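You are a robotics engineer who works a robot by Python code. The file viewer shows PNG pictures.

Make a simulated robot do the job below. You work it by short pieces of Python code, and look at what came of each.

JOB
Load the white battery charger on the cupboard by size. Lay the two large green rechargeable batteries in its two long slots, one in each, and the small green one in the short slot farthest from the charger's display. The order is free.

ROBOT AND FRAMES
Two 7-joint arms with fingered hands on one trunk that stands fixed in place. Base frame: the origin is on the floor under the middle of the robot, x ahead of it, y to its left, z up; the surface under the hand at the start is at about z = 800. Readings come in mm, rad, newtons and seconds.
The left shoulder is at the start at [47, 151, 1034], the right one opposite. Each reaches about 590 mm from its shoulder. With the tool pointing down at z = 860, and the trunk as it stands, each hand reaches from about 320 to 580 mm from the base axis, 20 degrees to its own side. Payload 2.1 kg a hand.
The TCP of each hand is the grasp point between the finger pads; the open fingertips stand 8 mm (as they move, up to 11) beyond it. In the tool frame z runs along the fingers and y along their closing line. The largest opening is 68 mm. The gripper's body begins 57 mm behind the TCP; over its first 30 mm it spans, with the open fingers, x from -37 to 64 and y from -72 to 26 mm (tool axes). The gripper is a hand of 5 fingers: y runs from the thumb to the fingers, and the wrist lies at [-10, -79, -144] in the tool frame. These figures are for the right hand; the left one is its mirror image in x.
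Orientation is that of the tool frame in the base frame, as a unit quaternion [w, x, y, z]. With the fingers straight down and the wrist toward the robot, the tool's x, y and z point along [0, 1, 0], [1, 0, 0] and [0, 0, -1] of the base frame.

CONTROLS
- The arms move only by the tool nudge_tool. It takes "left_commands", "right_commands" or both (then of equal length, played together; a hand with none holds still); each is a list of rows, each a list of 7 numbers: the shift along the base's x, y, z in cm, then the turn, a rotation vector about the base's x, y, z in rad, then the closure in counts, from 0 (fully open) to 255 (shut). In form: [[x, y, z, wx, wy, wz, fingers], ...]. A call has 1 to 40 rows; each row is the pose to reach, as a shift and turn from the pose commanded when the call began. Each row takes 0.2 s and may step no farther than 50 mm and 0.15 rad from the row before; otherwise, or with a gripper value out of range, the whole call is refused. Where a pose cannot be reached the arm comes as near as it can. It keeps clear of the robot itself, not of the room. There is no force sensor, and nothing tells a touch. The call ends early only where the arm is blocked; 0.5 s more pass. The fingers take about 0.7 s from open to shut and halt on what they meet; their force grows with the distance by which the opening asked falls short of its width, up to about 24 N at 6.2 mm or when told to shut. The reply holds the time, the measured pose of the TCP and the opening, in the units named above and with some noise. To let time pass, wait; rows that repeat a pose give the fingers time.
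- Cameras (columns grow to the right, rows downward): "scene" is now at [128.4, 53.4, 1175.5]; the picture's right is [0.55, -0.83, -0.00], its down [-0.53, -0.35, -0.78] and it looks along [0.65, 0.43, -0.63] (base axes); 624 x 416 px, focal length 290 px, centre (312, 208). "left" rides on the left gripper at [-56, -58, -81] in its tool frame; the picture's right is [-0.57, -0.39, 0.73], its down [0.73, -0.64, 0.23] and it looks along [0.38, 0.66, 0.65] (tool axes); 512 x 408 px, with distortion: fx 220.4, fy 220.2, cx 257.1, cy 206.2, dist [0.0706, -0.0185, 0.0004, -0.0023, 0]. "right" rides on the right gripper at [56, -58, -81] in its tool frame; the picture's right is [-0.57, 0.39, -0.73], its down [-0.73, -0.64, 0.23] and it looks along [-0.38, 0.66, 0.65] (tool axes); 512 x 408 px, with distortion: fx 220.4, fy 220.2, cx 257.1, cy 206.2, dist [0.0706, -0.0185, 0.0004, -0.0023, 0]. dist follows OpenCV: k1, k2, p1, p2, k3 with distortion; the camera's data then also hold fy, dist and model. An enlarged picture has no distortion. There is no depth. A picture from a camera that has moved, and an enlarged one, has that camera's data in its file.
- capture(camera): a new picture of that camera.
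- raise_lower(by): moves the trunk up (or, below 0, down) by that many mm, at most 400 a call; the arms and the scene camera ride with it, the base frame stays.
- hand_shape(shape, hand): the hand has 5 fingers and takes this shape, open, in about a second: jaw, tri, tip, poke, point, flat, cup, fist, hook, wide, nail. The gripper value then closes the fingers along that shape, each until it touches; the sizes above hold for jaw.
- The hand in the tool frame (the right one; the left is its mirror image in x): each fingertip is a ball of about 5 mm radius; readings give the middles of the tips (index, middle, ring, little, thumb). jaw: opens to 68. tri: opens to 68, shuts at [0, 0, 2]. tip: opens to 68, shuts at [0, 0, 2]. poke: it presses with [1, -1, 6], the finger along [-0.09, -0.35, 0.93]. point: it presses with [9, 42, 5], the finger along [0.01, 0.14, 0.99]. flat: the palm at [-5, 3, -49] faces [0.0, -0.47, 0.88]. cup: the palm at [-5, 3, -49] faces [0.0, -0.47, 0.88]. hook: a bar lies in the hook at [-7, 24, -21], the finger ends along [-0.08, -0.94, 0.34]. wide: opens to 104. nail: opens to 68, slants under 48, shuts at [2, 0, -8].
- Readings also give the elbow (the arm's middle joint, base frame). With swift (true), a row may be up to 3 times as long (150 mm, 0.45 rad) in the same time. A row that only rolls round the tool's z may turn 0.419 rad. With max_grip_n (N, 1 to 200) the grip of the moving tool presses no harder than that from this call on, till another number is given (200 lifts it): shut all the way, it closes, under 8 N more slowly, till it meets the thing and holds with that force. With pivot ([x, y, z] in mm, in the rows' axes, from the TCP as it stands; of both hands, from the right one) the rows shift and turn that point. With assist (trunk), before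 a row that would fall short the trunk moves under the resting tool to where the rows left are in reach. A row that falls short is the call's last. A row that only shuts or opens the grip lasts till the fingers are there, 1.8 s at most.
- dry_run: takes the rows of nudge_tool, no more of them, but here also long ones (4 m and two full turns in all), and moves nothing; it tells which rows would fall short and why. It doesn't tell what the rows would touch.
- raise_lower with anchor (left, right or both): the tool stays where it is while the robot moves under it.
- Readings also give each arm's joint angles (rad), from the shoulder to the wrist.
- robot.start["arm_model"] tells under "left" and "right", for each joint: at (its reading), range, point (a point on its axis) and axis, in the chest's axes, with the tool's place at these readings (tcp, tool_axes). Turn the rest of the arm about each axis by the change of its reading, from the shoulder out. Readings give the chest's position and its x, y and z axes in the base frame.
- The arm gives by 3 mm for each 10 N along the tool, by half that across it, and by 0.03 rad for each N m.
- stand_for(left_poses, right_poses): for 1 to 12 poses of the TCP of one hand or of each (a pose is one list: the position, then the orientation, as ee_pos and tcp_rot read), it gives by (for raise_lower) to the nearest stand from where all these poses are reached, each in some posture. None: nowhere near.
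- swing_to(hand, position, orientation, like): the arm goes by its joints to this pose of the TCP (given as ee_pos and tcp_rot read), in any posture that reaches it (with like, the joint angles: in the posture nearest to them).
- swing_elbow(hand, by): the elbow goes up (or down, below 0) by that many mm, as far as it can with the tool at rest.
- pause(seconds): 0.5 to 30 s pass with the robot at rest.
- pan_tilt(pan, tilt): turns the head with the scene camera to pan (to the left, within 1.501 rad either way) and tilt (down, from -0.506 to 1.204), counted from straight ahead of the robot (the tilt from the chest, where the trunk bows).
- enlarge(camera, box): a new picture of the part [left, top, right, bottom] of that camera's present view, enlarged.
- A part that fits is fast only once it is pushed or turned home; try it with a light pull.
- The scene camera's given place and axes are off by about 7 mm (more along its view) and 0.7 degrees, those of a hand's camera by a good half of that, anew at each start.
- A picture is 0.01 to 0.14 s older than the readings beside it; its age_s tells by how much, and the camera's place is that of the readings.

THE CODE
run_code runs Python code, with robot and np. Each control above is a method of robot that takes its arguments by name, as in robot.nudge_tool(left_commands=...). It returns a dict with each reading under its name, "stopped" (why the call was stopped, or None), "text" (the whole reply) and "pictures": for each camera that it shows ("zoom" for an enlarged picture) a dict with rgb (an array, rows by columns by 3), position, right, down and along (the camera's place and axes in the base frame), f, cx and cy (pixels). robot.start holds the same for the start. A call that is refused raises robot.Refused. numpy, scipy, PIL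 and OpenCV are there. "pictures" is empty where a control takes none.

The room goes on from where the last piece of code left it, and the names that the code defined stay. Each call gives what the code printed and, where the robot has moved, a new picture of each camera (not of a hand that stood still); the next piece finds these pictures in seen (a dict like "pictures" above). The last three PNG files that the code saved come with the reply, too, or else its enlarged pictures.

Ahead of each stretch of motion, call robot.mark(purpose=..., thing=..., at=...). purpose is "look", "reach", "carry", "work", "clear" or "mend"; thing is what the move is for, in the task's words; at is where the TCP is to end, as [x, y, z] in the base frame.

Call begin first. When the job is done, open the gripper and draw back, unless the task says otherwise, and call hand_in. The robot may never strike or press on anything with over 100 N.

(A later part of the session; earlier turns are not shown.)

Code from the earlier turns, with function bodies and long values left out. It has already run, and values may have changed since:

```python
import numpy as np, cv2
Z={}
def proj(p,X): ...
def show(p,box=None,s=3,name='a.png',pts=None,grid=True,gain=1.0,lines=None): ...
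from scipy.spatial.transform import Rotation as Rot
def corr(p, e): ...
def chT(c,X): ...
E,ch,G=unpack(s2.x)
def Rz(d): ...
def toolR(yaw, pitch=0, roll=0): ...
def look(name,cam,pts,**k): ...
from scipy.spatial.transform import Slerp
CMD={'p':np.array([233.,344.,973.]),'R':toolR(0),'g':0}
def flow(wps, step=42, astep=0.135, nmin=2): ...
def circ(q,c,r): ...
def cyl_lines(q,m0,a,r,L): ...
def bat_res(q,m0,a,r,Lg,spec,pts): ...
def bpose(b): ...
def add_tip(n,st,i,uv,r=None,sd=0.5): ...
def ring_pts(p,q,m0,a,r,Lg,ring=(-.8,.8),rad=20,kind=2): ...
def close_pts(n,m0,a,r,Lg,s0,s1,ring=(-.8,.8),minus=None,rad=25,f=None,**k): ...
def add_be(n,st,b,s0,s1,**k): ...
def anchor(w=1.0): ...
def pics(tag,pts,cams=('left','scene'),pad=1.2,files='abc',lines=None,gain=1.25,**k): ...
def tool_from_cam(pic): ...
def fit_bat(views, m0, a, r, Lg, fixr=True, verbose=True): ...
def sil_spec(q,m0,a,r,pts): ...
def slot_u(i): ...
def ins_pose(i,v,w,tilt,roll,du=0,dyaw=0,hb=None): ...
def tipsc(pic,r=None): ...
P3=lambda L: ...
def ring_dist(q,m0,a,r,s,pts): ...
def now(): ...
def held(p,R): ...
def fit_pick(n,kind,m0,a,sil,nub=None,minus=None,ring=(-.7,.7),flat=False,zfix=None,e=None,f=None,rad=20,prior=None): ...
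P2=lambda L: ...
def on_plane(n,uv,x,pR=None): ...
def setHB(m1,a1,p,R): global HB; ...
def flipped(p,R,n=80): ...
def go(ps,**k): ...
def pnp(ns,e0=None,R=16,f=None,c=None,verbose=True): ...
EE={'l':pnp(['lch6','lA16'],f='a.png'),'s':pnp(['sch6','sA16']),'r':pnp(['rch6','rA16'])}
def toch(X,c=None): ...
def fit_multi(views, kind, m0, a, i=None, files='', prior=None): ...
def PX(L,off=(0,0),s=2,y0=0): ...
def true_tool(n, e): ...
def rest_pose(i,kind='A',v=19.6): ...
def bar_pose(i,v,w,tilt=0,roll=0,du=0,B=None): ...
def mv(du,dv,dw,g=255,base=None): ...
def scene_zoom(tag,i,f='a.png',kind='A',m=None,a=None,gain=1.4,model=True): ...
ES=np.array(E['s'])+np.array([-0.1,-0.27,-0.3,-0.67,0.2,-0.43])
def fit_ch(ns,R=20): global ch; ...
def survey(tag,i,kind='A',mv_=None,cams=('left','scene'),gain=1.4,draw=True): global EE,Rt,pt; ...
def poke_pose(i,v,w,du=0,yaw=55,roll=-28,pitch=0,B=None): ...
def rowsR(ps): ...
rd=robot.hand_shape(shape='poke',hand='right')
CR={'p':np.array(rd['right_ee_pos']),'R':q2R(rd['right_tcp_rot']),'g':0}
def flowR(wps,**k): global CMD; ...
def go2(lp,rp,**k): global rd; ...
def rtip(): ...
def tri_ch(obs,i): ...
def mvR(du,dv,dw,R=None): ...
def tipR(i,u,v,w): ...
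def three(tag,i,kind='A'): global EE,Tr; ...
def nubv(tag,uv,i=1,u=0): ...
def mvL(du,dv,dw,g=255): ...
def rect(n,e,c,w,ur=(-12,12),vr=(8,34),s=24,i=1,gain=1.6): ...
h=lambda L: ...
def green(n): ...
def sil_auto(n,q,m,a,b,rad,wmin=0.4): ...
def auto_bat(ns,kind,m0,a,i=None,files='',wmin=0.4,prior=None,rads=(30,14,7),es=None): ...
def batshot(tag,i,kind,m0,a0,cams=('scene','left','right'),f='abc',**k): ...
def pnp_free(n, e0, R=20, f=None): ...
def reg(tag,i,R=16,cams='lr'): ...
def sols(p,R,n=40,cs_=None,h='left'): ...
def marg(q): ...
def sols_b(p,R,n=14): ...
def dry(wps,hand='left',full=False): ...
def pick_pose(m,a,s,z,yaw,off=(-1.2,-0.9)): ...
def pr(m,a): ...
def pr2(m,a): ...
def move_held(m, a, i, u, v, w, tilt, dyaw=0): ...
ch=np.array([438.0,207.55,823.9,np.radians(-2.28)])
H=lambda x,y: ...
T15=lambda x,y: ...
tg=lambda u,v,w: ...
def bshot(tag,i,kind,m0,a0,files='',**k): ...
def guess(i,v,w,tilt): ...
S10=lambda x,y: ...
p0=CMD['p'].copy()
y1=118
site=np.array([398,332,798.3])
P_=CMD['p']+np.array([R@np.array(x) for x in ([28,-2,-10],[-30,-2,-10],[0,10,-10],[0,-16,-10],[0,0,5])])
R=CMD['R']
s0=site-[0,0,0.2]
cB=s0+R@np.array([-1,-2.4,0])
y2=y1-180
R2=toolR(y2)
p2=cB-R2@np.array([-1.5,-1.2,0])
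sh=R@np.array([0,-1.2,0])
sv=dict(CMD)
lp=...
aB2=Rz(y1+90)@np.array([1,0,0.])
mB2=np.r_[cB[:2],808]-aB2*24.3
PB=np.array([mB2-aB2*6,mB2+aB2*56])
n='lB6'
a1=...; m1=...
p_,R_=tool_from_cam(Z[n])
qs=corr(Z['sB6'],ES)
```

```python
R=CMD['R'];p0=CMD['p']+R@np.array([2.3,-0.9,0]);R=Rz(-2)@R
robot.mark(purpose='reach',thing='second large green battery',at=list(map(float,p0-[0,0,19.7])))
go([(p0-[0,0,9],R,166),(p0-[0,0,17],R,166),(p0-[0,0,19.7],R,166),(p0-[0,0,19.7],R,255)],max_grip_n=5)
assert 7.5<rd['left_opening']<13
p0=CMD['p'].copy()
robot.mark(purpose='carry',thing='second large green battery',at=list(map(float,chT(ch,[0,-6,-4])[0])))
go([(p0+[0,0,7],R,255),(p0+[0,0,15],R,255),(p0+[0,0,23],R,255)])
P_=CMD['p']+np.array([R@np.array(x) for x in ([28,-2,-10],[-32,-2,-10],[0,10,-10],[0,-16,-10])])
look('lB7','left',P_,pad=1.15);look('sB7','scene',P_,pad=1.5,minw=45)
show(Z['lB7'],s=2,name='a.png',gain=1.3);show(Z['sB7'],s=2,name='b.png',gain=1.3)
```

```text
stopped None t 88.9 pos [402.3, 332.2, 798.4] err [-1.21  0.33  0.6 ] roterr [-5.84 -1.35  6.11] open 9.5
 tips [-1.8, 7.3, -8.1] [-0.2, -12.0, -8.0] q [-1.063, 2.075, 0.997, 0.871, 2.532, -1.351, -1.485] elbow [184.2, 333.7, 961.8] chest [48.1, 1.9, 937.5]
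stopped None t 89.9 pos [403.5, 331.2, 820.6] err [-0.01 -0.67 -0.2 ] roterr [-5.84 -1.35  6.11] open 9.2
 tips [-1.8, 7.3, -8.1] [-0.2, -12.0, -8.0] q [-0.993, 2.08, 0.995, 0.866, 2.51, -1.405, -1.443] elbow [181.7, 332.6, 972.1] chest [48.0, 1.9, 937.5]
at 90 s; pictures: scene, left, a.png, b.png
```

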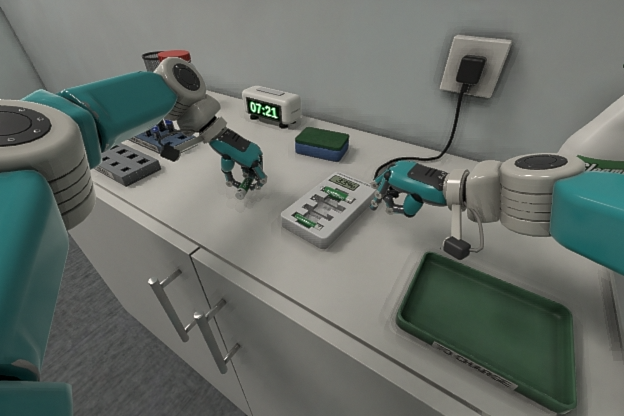

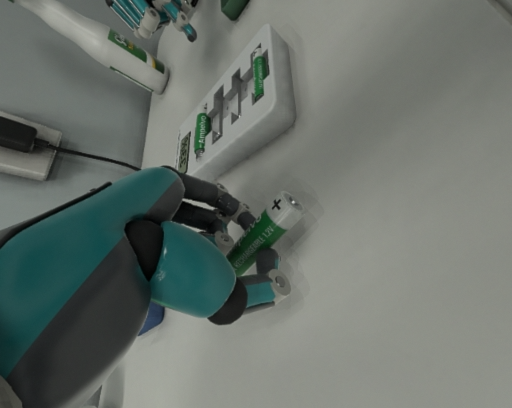

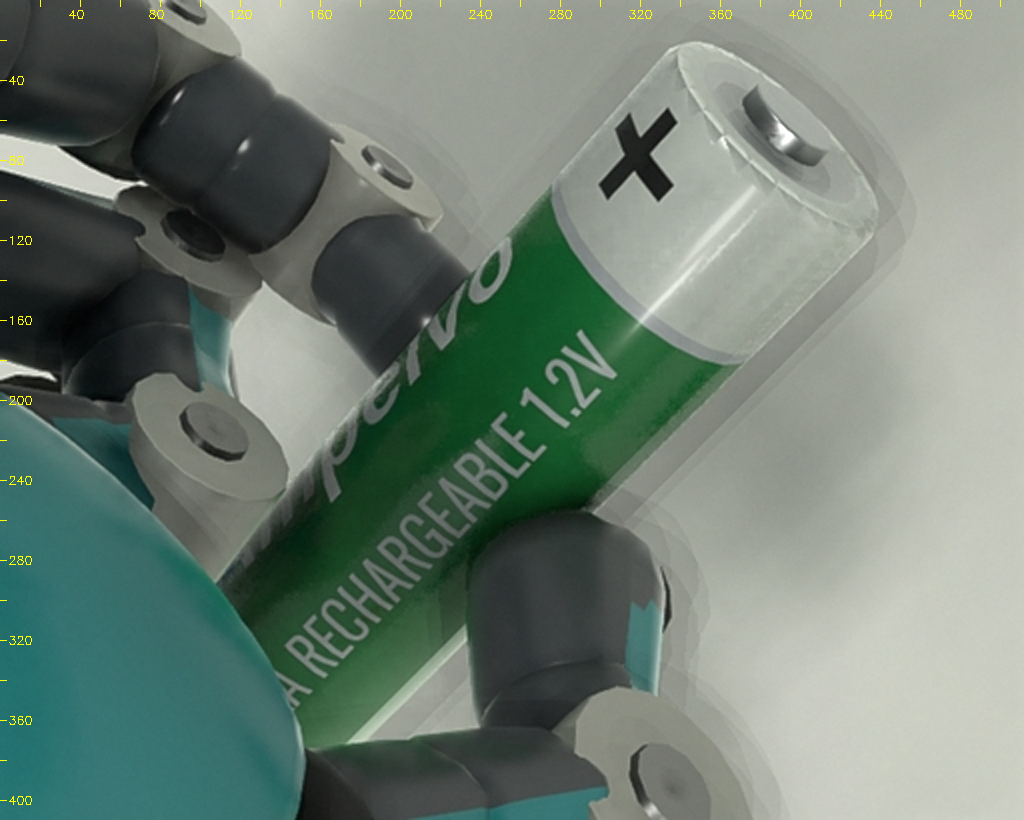

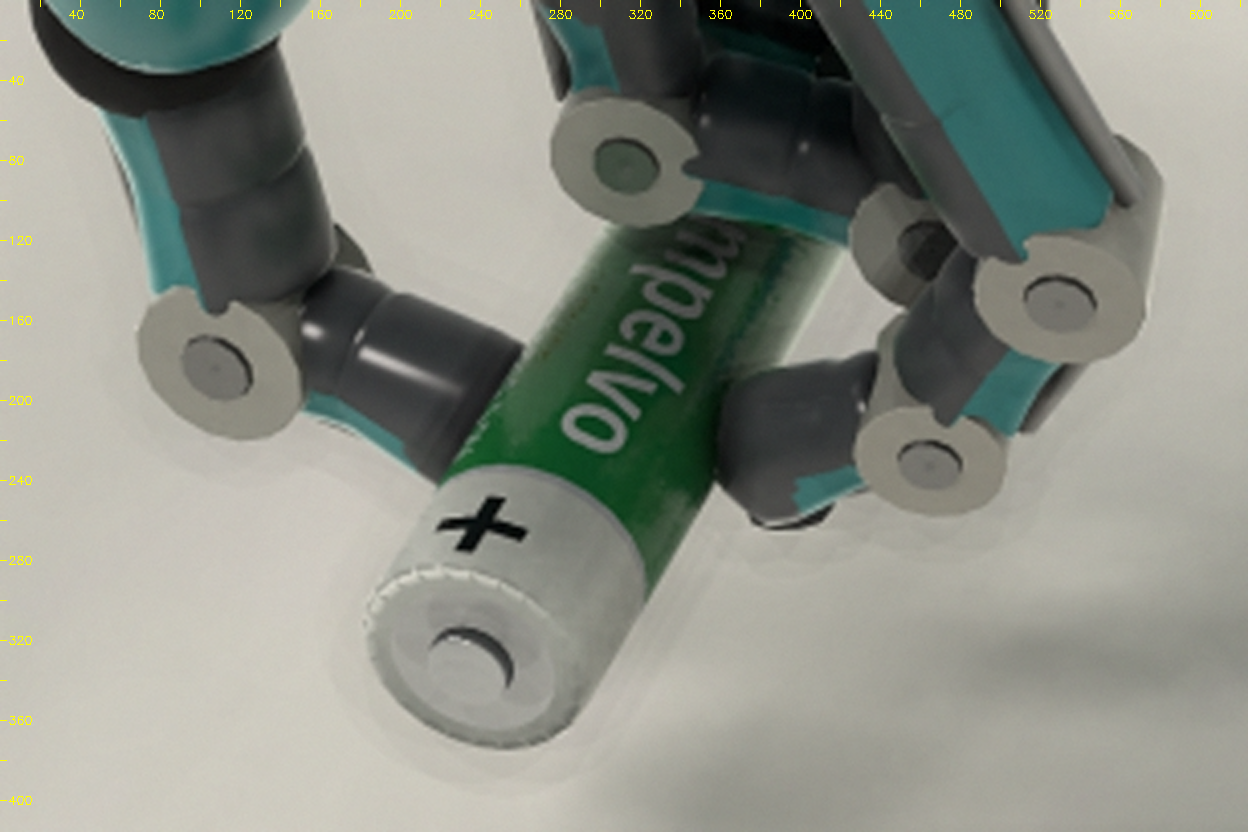

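```python
n='lB7';p_,R_=tool_from_cam(Z[n]);tm=(np.array(rd['left_fingertips'][0])+np.array(rd['left_fingertips'][4]))/2
def pr3(m,a):
    mt,at=R_.T@(m-p_),R_.T@a;X=mt+at*(tm[0]-mt[0])/at[0]
    qs=corr(Z['sB7'],ES);mc=proj(qs,m+a*49.7)[0];qs['cx']+=466/2-mc[0];qs['cy']+=674/2-mc[1]
    s1,p1=sil_spec(qs,m,a,6.9,h([(441,482),(525,350),(608,232),(647,598),(715,480),(838,262)]))
    return np.r_[(X[1]-tm[1])/1.0,(X[2]-tm[2]+2.5)/2,bat_res(qs,m,a,6.9,38.85,s1,p1)/1.5,ring_dist(qs,m,a,6.9,38.85,np.array(h([(470,468),(520,464),(580,484),(630,535)])))/1.5]
m0=p_+R_@np.array([21,-1,-10]);a0=R_@np.array([-1,-.05,0]);a0/=np.linalg.norm(a0)
m1,a1=fit_pick(n,'A',m0,a0,h([(220,578),(300,482),(385,378),(470,280),(552,185),(590,505),(670,432),(742,363),(362,738),(460,643)]),nub=np.array(H(790,119)),prior=pr3)
setHB(m1,a1,p_,R_)
ph,Rh=ins_pose(2,14.5,10.5,13.3,-10);print(ph)
sl=Slerp([0,1],Rot.from_matrix([CMD['R'],Rh]))
lp=flow([(np.array([412,296,838.]),sl(0.3).as_matrix(),255),(np.array([430,236,841.]),sl(0.75).as_matrix(),255),(ph,Rh,255)],step=26,astep=0.12);print(len(lp))
robot.mark(purpose='carry',thing='second large green battery',at=list(map(float,ins_pose(2,16.3,-0.5,13.3,-10)[0])))
go(lp)
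reg('B8',2)
pt,Rt=true_tool('lB8w',EE['l']);print('true tool',pt,pt-CMD['p'],Rot.from_matrix(Rt@CMD['R'].T).as_rotvec()*1e3)
m0,a0=held(pt,Rt);print('pred',toch(m0),toch(m0+a0*49.7))
mm,aa=bshot('B8',2,'A',m0,a0,rads=(16,10,6),files='abc')
```

```text
lB7 mid [398.14 332.68 831.68] yaw -156.94 tilt -0.47 res 6.3 sd [0.31 0.19 0.37] [0.16 0.23]
HB {'m': array([ 20.97,  -0.9 , -10.14]), 'a': array([-1.  , -0.06,  0.01])}
[442.07 201.79 830.  ]
10
stopped None t 92.4 pos [442.0, 199.4, 830.5] err [-0.07 -2.39  0.5 ] roterr [-4.36 -3.33  4.09] open 9.2
 tips [-1.8, 7.3, -8.1] [-0.2, -12.0, -8.0] q [-0.564, 2.108, 0.602, 1.871, 1.356, -0.503, 1.04] elbow [160.7, 331.8, 1008.0] chest [46.1, 2.1, 936.9]
charger [438.9  210.19] -4.9 moved [-0.08  0.03] 0.04 inl 50 56
['lB8w'] de [-0.42 -1.54 -0.17 -0.93 -1.06 -0.02] n 45 inl 43
['rB8w'] de [ 0.61 -1.31  1.37  1.07  3.33  1.03] n 50 inl 47
true tool [441.5  199.35 831.28] [-0.57 -2.43  1.29] [-2.07 -0.27  3.28]
pred [-0.34 12.   11.74] [ -0.22 -36.34  23.27]
n [13, 17, 14] inl 43 sd [0.11 0.15 0.08]
slot 2 minus [ 0.7  11.46 11.68] nub [ -1.19 -36.65  23.98] tilt 14.3 yaw -2.2
at 92 s; pictures: scene, left, a.png, b.png, c.png
```

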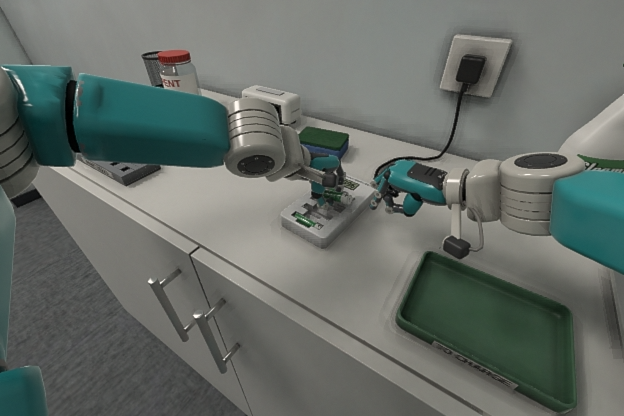

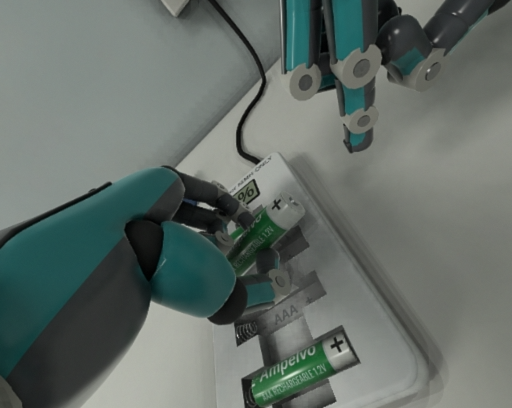

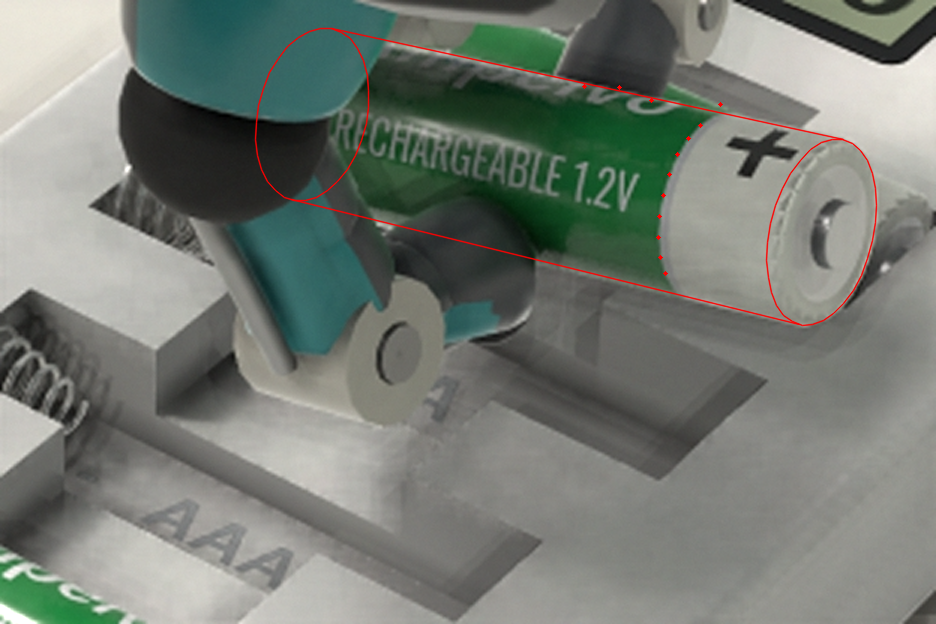

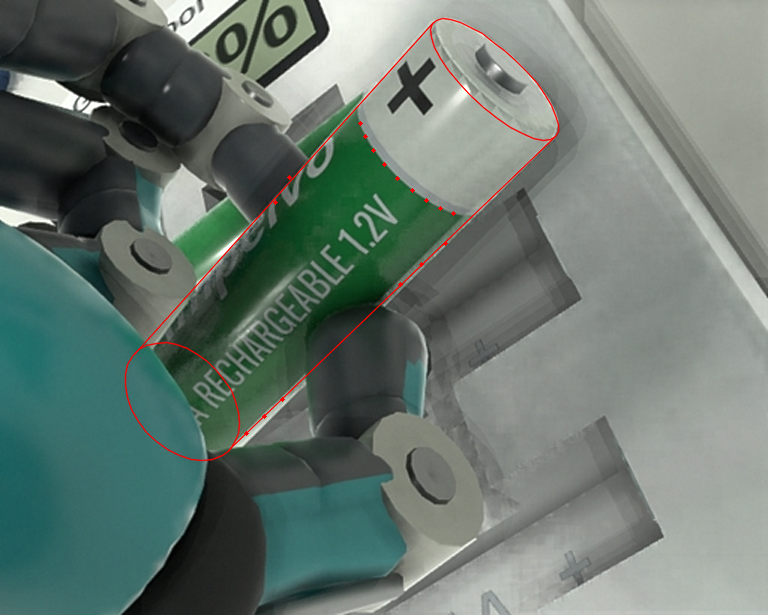

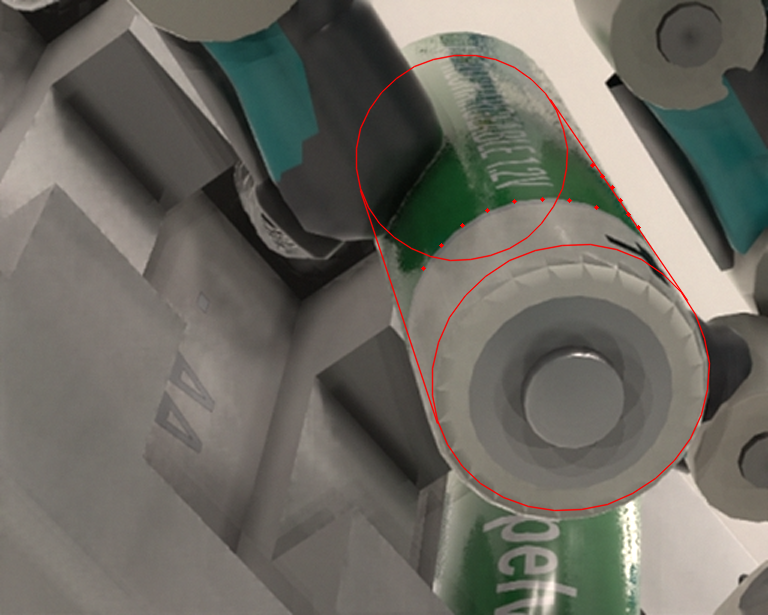

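```python
t15=lambda L:[T15(*p) for p in L]
views=[dict(n='sB8b',e=ES,nub=np.array(T15(836,236)),sil=t15([(400,47),(560,80),(715,117),(830,140),(545,262),(670,291),(790,321)]),ring=(-.6,.6)),
 dict(n='lB8b',e=EE['l'],nub=np.array(T15(505,64)),sil=t15([(160,328),(260,217),(360,104),(425,30),(240,443),(300,386),(420,272),(540,155)]),ring=(-.6,.6)),
 dict(n='rB8b',e=EE['r'],nub=np.array(T15(574,403)),minus=t15([(412,42),(460,32),(508,43)]),sil=t15([(560,105),(630,210)]),ring=(-.6,.6))]
mm,aa=fit_multi(views,'A',m0,a0,i=2)
Xth=tri_ch([('sB8b',T15(400,352)),('lB8b',T15(432,473))],2);Xi=tri_ch([('lB8b',T15(258,95)),('rB8b',T15(768,462))],2)
p1,R1,ptn,Rtn=move_held(mm,aa,2,0,16.2,-0.6,13.3);print(p1-CMD['p'])
for X in (Xth,Xi): print(toch(ptn+Rtn@Rt.T@(X-pt)))
print(np.array([toch(ptn+Rtn@np.array(t)) for t in rd['left_fingertips']])[[0,4]])
```

```text
res max 3.1 rms 0.88 sd [0.06 0.06 0.06] [0.18 0.17]
slot 2 minus [-0.8  11.94 12.45] plus [ -0.8  -36.48  23.62] tilt 13.0 yaw 0.0
[-25.08 -15.22  17.58] [0.09 0.09]
[ 19.73 -12.41  21.75] [0.08 0.08]
[  1.16   4.14 -12.93]
[-24.28 -10.94   4.68]
[20.53 -8.1   8.84]
[[10.17 -5.42  3.78]
 [-8.87 -5.8   0.28]]
at 92 s; pictures: none, as the robot has not moved
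```

```python
p0=CMD['p'].copy();d=p1-p0
robot.mark(purpose='carry',thing='second large green battery',at=list(map(float,p1)))
go([(p0+d*[.9,.7,.4],R1,255),(p0+d*[1,.95,.8],R1,255),(p1,R1,255)])
mp,ap=guess(2,16.2,-0.6,13.3)
reg('B9',2)
pt,Rt=true_tool('lB9w',EE['l']);print('true tool',pt,pt-CMD['p'],pt-ptn)
ns=[]
for cam,f in zip(('scene','left','right'),'abc'):
    n=cam[0]+'B9b';look(n,cam,chT(ch,[[20,30,0],[20,-36,17],[-25,30,0],[-25,-36,0]]),pad=1.0,minw=45);show(Z[n],s=1.5,name=f+'.png',gain=1.4,grid=False,lines=cyl_lines(corr(Z[n],EE[n[0]]),*guess(2,16.2,-0.6,13.3),6.9,48.5))
```

```text
stopped None t 93.2 pos [443.1, 203.6, 818.3] err [-0.12 -2.33  1.23] roterr [ 1.11 -3.78  4.11] open 8.5
 tips [-3.3, 8.0, -6.8] [-0.2, -12.0, -8.0] q [-0.609, 2.103, 0.595, 1.855, 1.309, -0.464, 1.059] elbow [161.8, 332.2, 1003.8] chest [46.1, 2.1, 936.9]
charger [438.93 210.13] -4.96 moved [ 0.03 -0.06] -0.06 inl 44 47
['lB9w'] de [-0.15 -0.81 -0.08  0.36  4.06  1.39] n 44 inl 39
['rB9w'] de [ 0.8  -1.27  1.45  1.22  1.85  1.5 ] n 54 inl 51
true tool [443.35 203.52 818.64] [ 0.13 -2.41  1.57] [0.7  0.02 0.28]
at 93 s; pictures: scene, left, a.png, b.png, c.png
```

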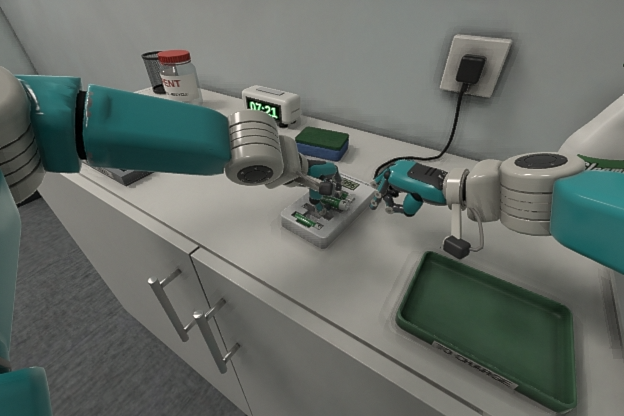

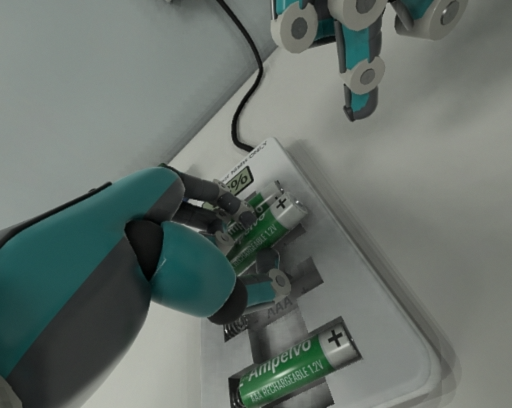

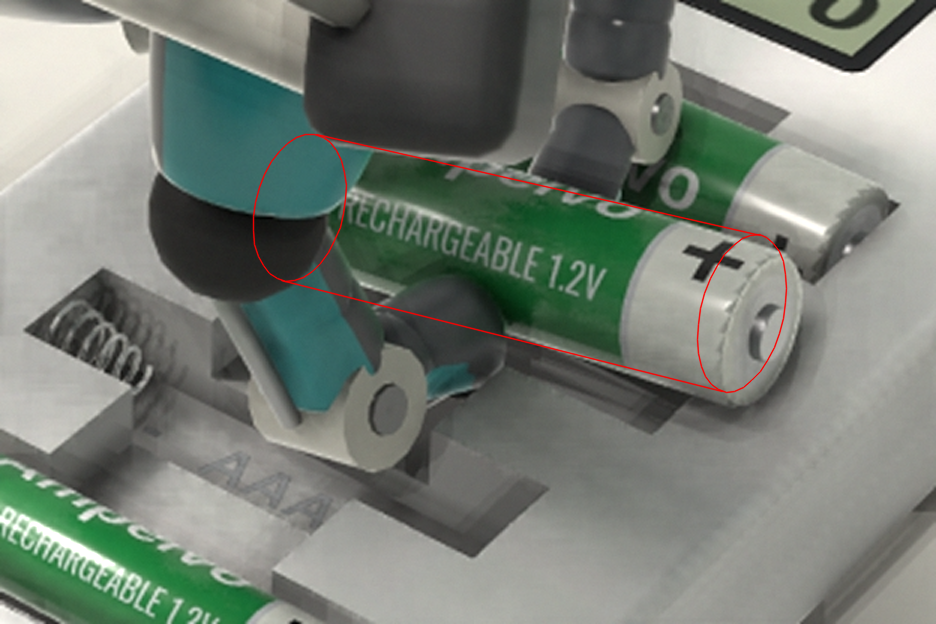

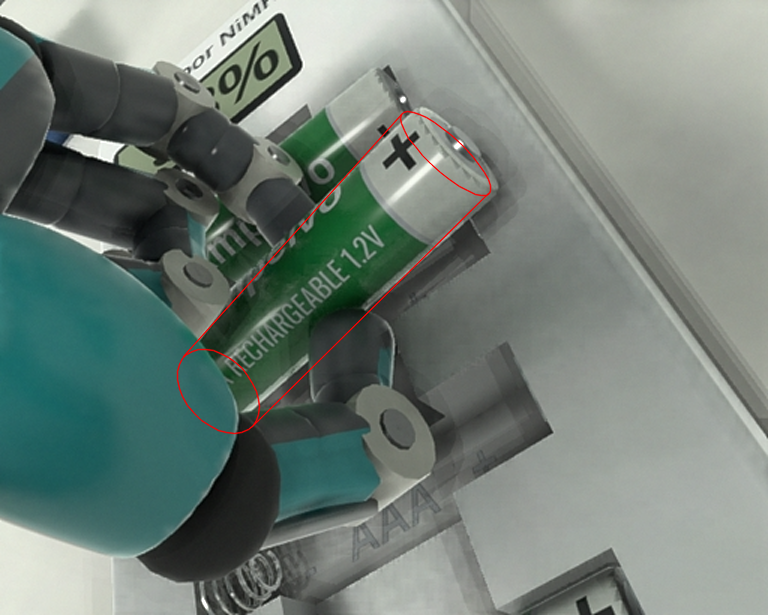

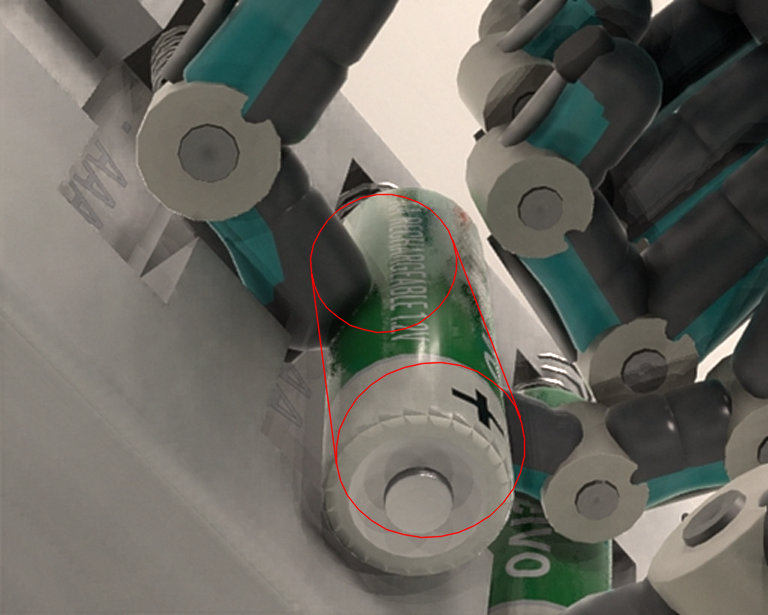

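```python
views=[dict(n='sB9b',e=ES,nub=np.array(T15(770,334)),sil=t15([(380,147),(500,174),(665,221),(755,244),(510,334),(625,368),(720,400)]),ring=(-.6,.6)),
 dict(n='lB9b',e=EE['l'],nub=np.array(T15(461,143)),sil=t15([(200,337),(290,240),(360,168),(410,116),(250,410),(305,365),(420,257),(485,200)])),
 dict(n='rB9b',e=EE['r'],nub=np.array(T15(418,503)),minus=t15([(375,196),(410,187),(455,200)]),sil=t15([(483,250),(497,350),(328,420)]),ring=(-.6,.6))]
mm,aa=fit_multi(views,'A',*guess(2,15,0.5,10),i=2,files='abc')
Xth=tri_ch([('sB9b',T15(389,408)),('lB9b',T15(396,428)),('rB9b',T15(208,153))],2);Xi=tri_ch([('sB9b',T15(661,110)),('lB9b',T15(278,157)),('rB9b',T15(597,500))],2)
print(np.array([toch(pt+Rt@np.array(t)) for t in rd['left_fingertips']])[[0,4]]);print('in tool',Rt.T@(mm-pt),Rt.T@aa)
```

```text
res max 8.2 rms 2.13 sd [0.09 0.09 0.1 ] [0.28 0.27]
slot 2 minus [ 0.15 16.55  1.5 ] plus [  2.   -32.68   8.07] tilt 7.6 yaw 2.2
[-23.35 -10.62   4.79] [0.03 0.07 0.09]
[21.42 -8.65  9.26] [0.22 0.19 0.04]
[[11.85 -6.99  3.3 ]
 [-8.2  -5.64  0.58]]
in tool [ 20.54  -1.5  -12.75] [-0.99 -0.04  0.12]
at 93 s; pictures: a.png, b.png, c.png
```

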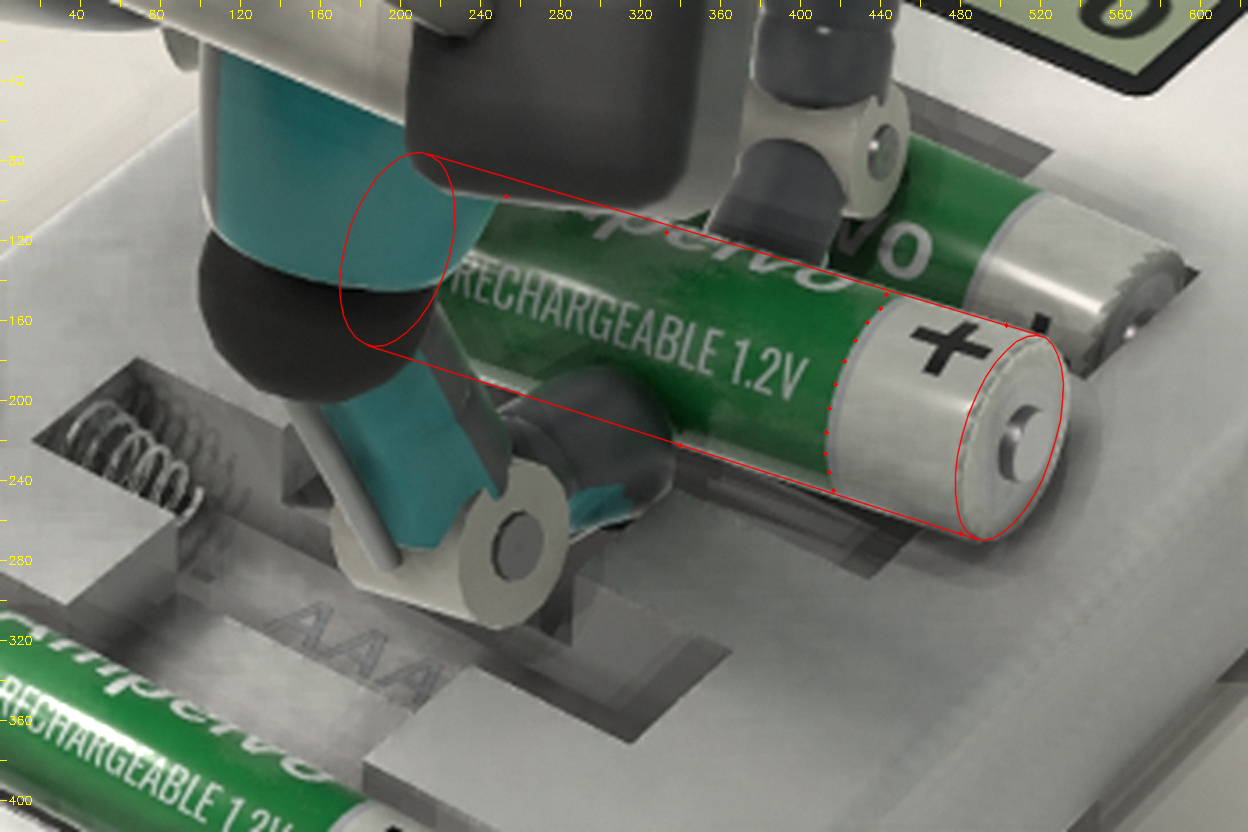

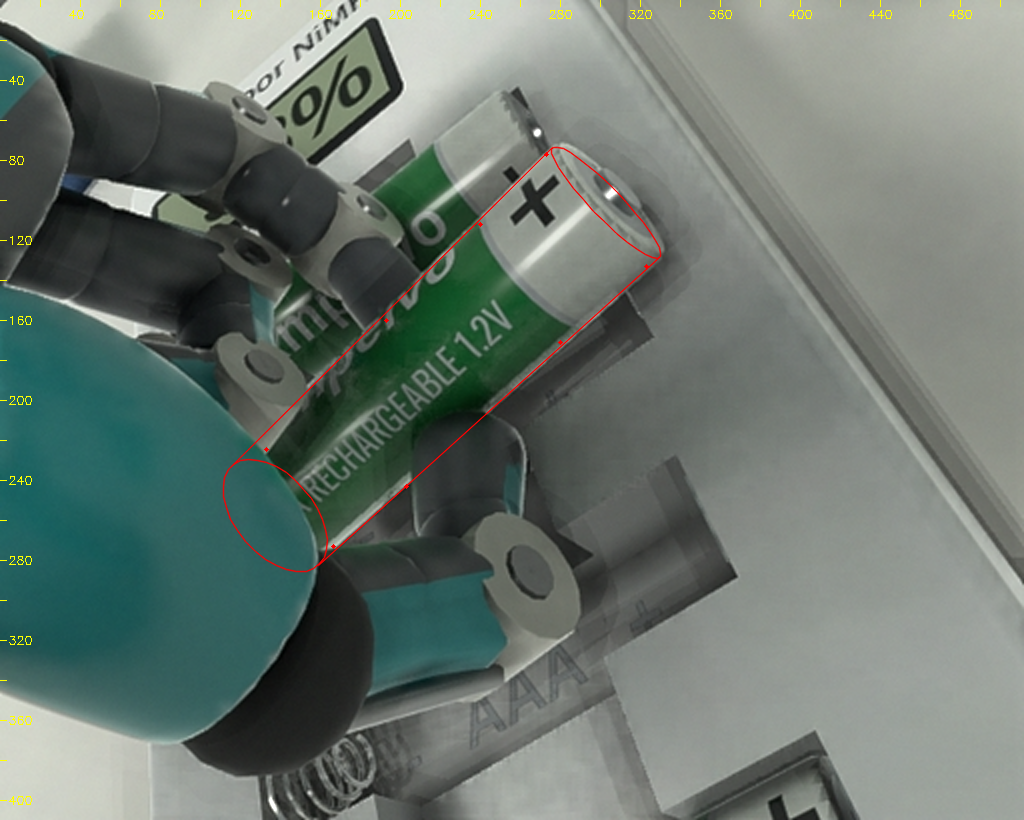

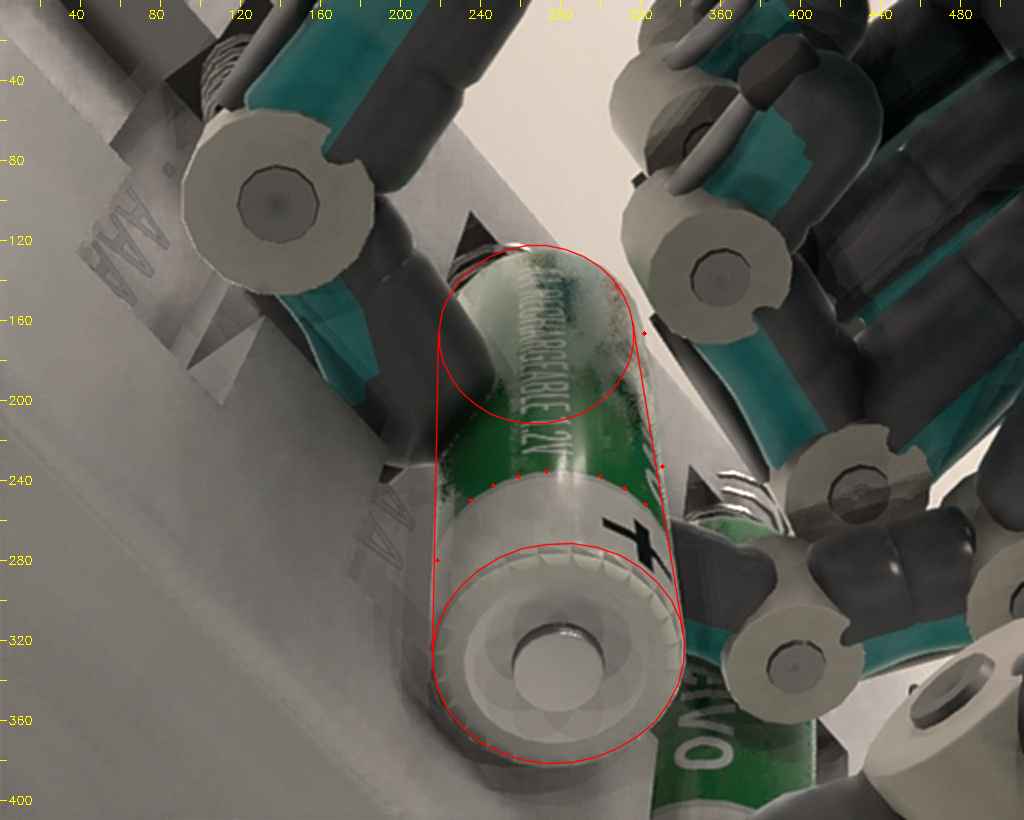

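```python
Rc=Rz(np.degrees(ch[3]));R1=CMD['R'];p1=CMD['p']+Rc@np.array([-1.1,-0.5,0])
go([(p1,R1,255),(p1,R1,205)])
robot.mark(purpose='clear',thing='second large green battery',at=list(map(float,p1+[0,0,16])))
go([(p1+Rc@[-0.8,0,2],R1,186),(p1+Rc@[-1.3,0.5,8],R1,183),(p1+Rc@[-1.3,3,16],R1,183)])
reg('B10',2)
mm,aa=bshot('B10',2,'A',*guess(2,15.5,-2.9,13),rads=(16,10,6),files='abc')
```

```text
stopped None t 94.5 pos [443.0, 204.0, 817.8] err [ 0.92 -1.53  0.73] roterr [ 1.11 -3.78  4.11] open 14.1
 tips [-1.7, 10.9, -6.5] [-0.4, -12.9, -8.4] q [-0.607, 2.101, 0.595, 1.861, 1.3, -0.466, 1.066] elbow [163.5, 334.2, 1003.2] chest [46.1, 2.1, 936.9]
stopped None t 96.4 pos [441.0, 207.4, 833.3] err [-0.05 -1.23  0.23] roterr [-0.28 -2.38  3.82] open 18.3
 tips [-1.6, 13.9, -7.2] [-1.5, -15.3, -7.7] q [-0.546, 2.089, 0.59, 1.852, 1.417, -0.503, 0.962] elbow [156.7, 332.6, 1009.2] chest [46.1, 2.1, 936.9]
charger [439.07 210.09] -4.97 moved [ 0.14 -0.04] -0.02 inl 56 60
['lB10w'] de [ 0.32 -0.89  0.61 -0.8  -0.69  0.12] n 60 inl 51
['rB10w'] de [ 0.68 -1.41  1.28  0.87  2.59  0.75] n 56 inl 53
n [9, 15, 7] inl 29 sd [0.38 0.31 0.3 ]
slot 2 minus [ 0.38 16.48 -2.96] nub [  2.2  -31.81   8.64] tilt 13.5 yaw 2.2
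at 96 s; pictures: scene, left, a.png, b.png, c.png
```

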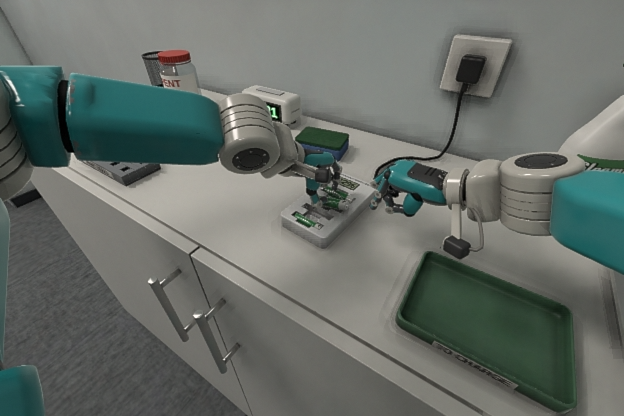

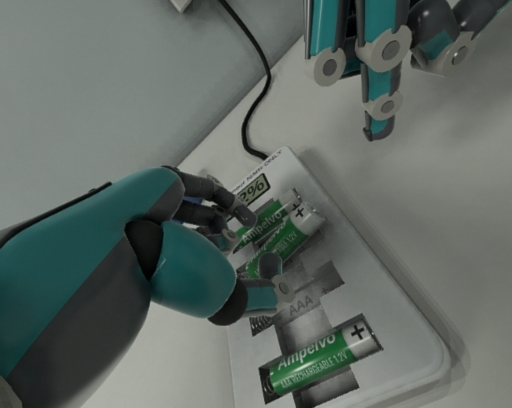

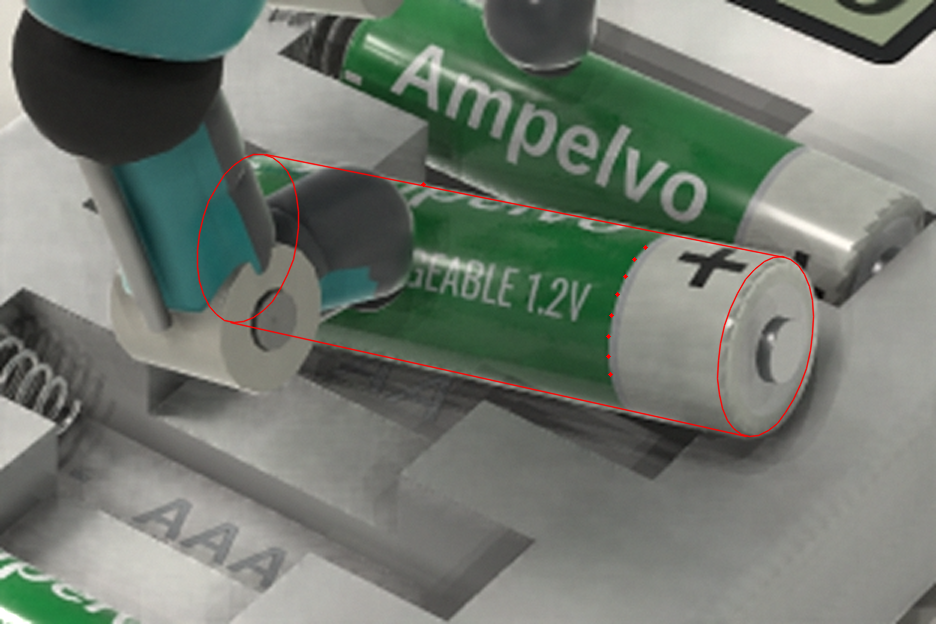

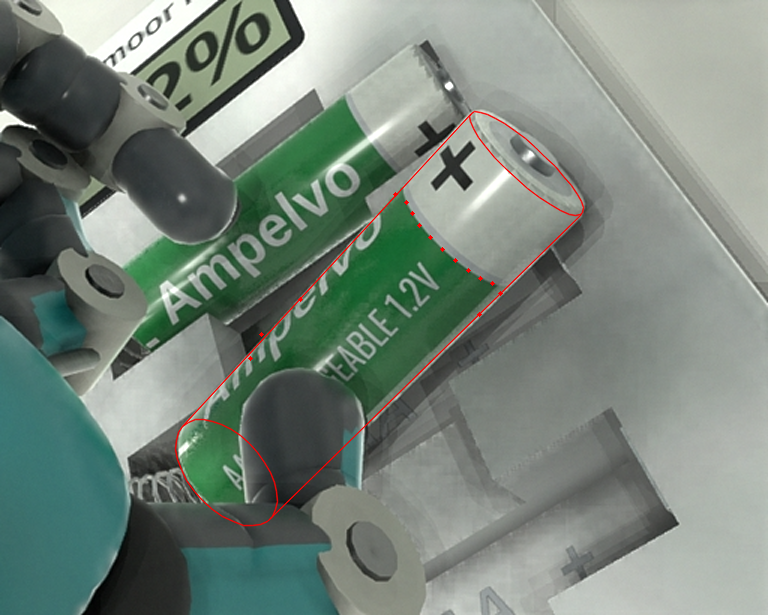

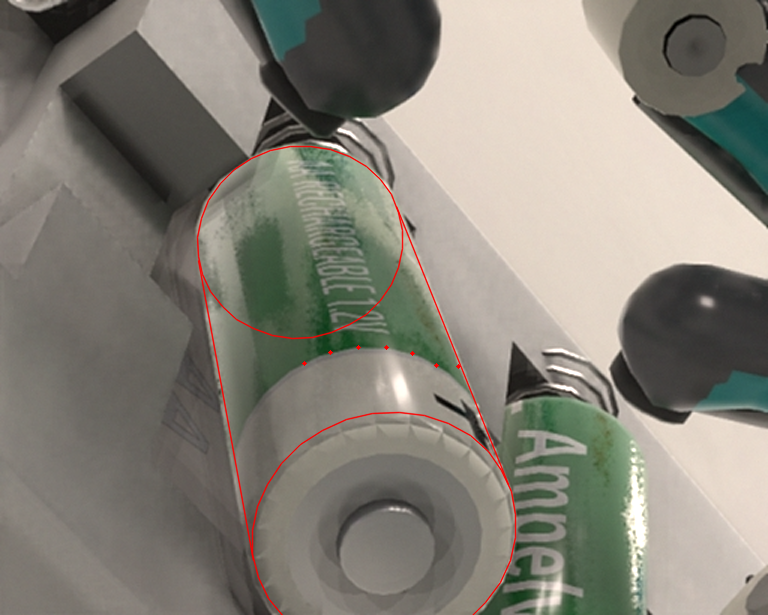

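```python
du=-22;pa,Ra=bar_pose(2,34.5,13,12,du=du);pb,Rb=bar_pose(2,35.5,-1.2,12,du=du)
lp=flow([(bar_pose(2,18,18,12,-5,du=-11)[0],Slerp([0,1],Rot.from_matrix([CMD['R'],Ra]))(0.5).as_matrix(),225),(pa,Ra,255)],step=14,astep=0.07)+[(bar_pose(2,35.5,6,12,du=du)[0],Rb,255),(bar_pose(2,35.5,2,12,du=du)[0],Rb,255),(pb,Rb,255)]
rp=flowR([tipR(2,1.2,-54,20),tipR(2,2.2,-41.5,15.6)],step=7)
print(len(lp),len(rp))
robot.mark(purpose='reach',thing='charger rim and the second large green battery',at=list(map(float,pb)))
go2(lp,rp,max_grip_n=10)
three('B11',2,'A')
pt,Rt=true_tool('lB11w',EE['l']);print(pt-CMD['p'],np.array([toch(pt+Rt@np.array(t)) for t in rd['left_fingertips']])[[0,4]])
mm,aa=bshot('B11',2,'A',mm,aa,rads=(16,10,6))
```

```text
7 5
stopped None t 98.3 rows 7
left [421.7, 246.1, 818.3] err [-0.05 -1.43  3.08] rot [ 5.04 -3.02  5.97] open 0.1 tips [-2.4, 0.5, -7.4] [-1.2, -4.1, -8.7] q [-0.557, 2.019, 0.59, 1.702, 1.84, -0.656, 0.382] elbow [150.7, 339.0, 997.9]
right [440.9, 168.2, 839.5] err [-0.98 -1.06  1.11] rot [-0.99  2.05 -0.59] open 0.3 tips [0.8, 1.7, 2.3] [4.6, -2.2, -27.5] q [1.927, -0.164, -2.168, 0.698, -2.819, -0.726, -1.529] elbow [274.6, -94.0, 957.2]
charger [439.28 210.09] -4.93 moved [0.22 0.01] 0.05 inl 66 70
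['lB11w'] de [ 0.7  -0.13 -0.91 -1.24 -4.76  5.16] n 82 inl 78
['rB11w'] de [-0.75  1.64 -0.2   4.74  4.57  1.64] n 60 inl 55
right tip (commanded) [  1.95 -41.53  15.6 ]
[ 0.3  -0.54  3.86] [[-19.85  34.4    2.92]
 [-24.46  35.81   3.95]]
n [14, 17, 14] inl 41 sd [0.14 0.09 0.06]
slot 2 minus [ 0.17 16.36 -3.52] nub [  1.1  -31.8    8.73] tilt 14.3 yaw 1.1
at 98 s; pictures: scene, right, left, a.png, b.png, c.png
```

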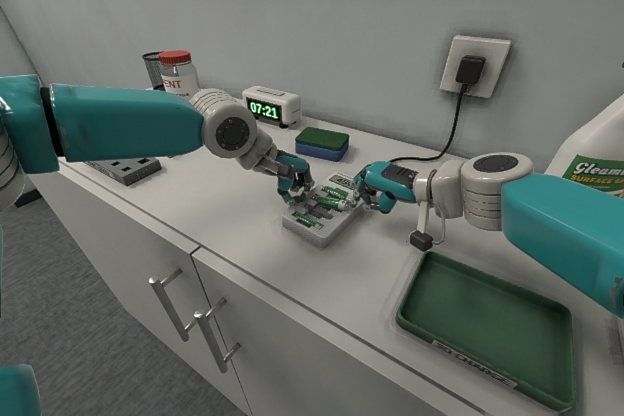

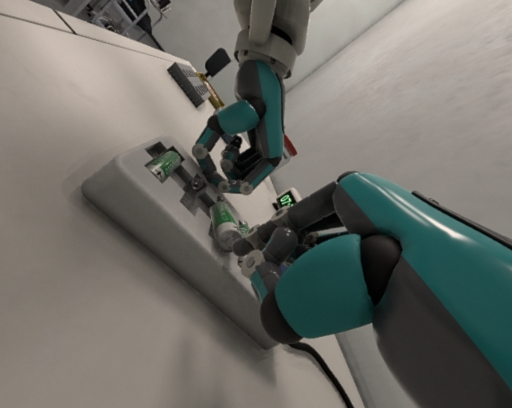

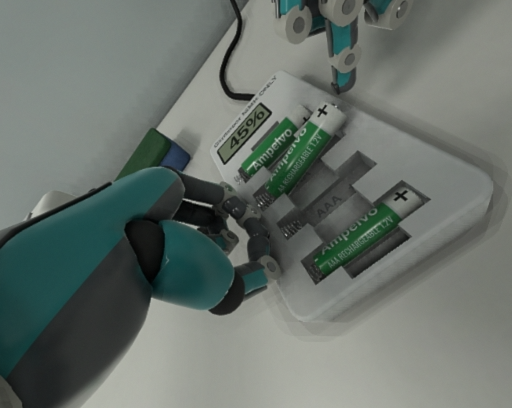

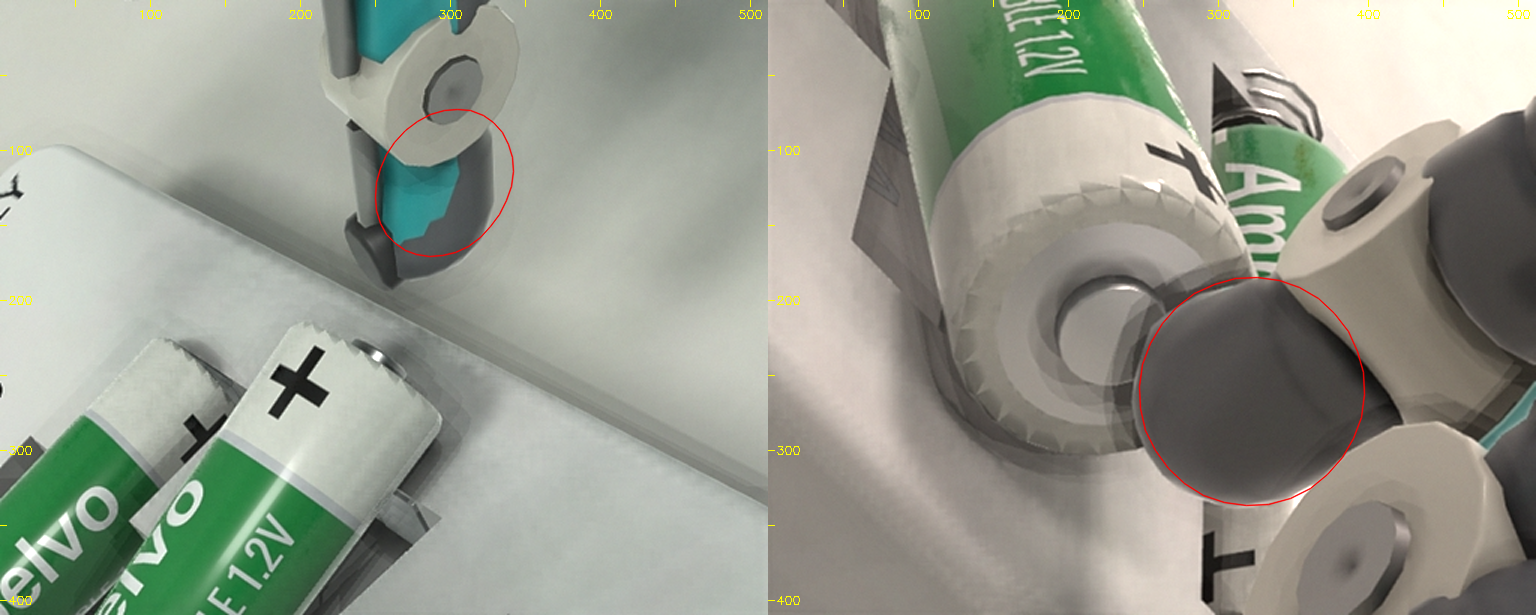

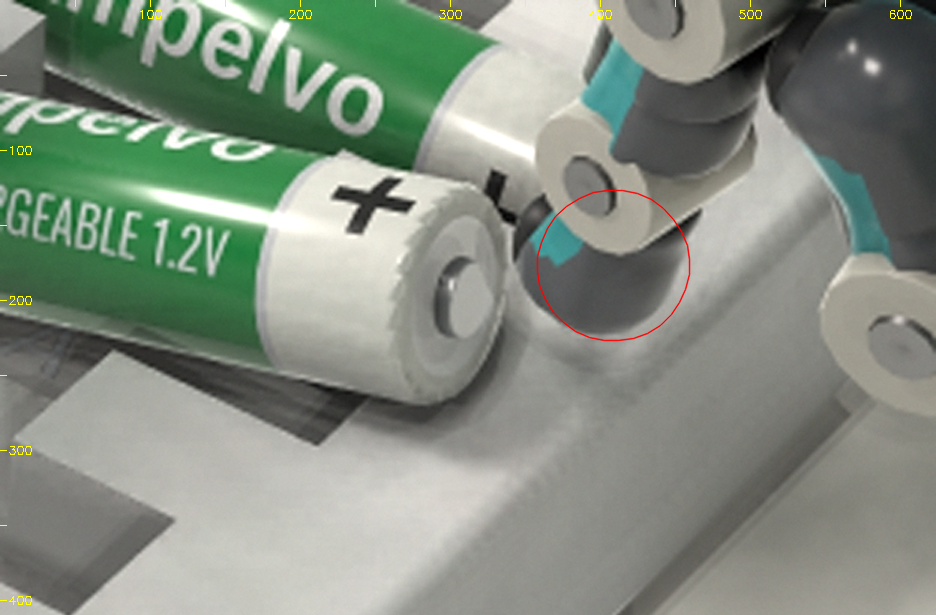

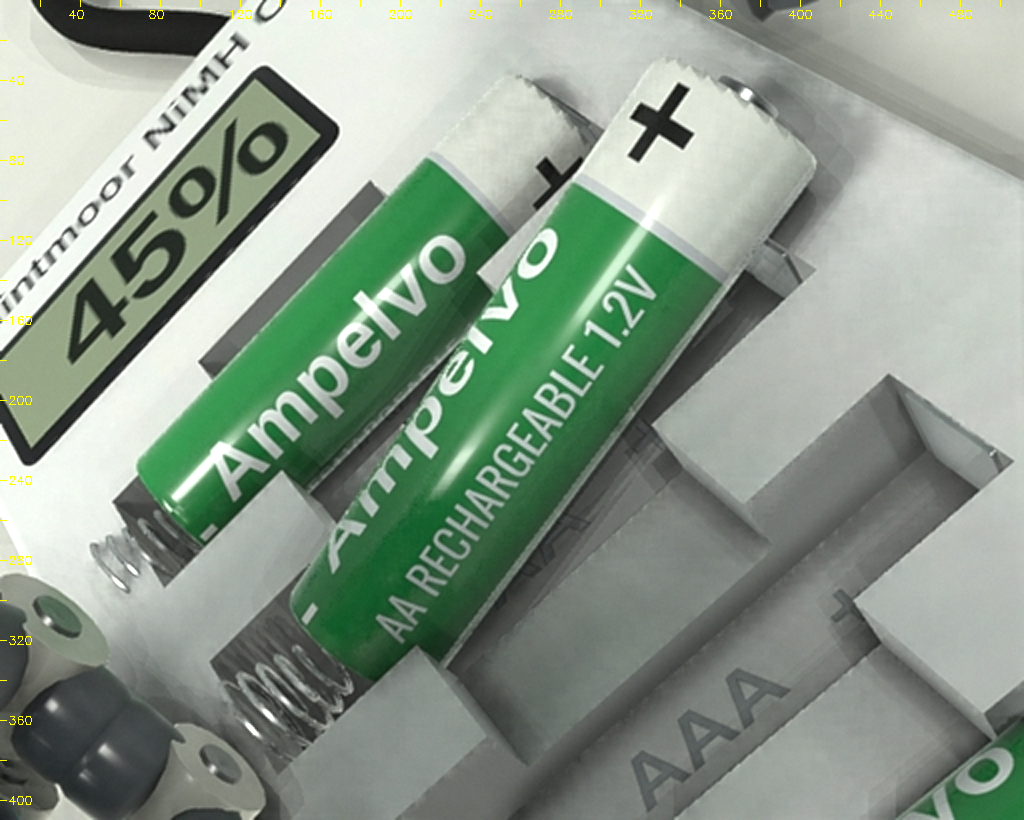

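```python
Xt=tri_ch([('lB11t',T15(424,210)),('rB11t',T15(1246-768,393)),('sB11t',T15(597,260))],2)
Xn=tri_ch([('lB11t',T15(393,287)),('sB11t',T15(518,278))],2)
Xnub=tri_ch([('lB11t',T15(383,354)),('sB11t',T15(471,299)),('rB11t',T15(1113-768,338))],2)
CRT=Xt-CR['p'];print(CRT)
nb=toch(Xnub);dn=toch(Xn)-toch(Xt);print(dn)
```

```text
[  2.77 -39.96  14.65] [0.1  0.04 0.08]
[  1.65 -35.37  12.03] [0.24 0.24]
[  1.33 -32.36   8.56] [0.04 0.16 0.13]
[-3.27  0.78  0.16]
[-1.12  4.59 -2.62]
at 98 s; pictures: none, as the robot has not moved
```

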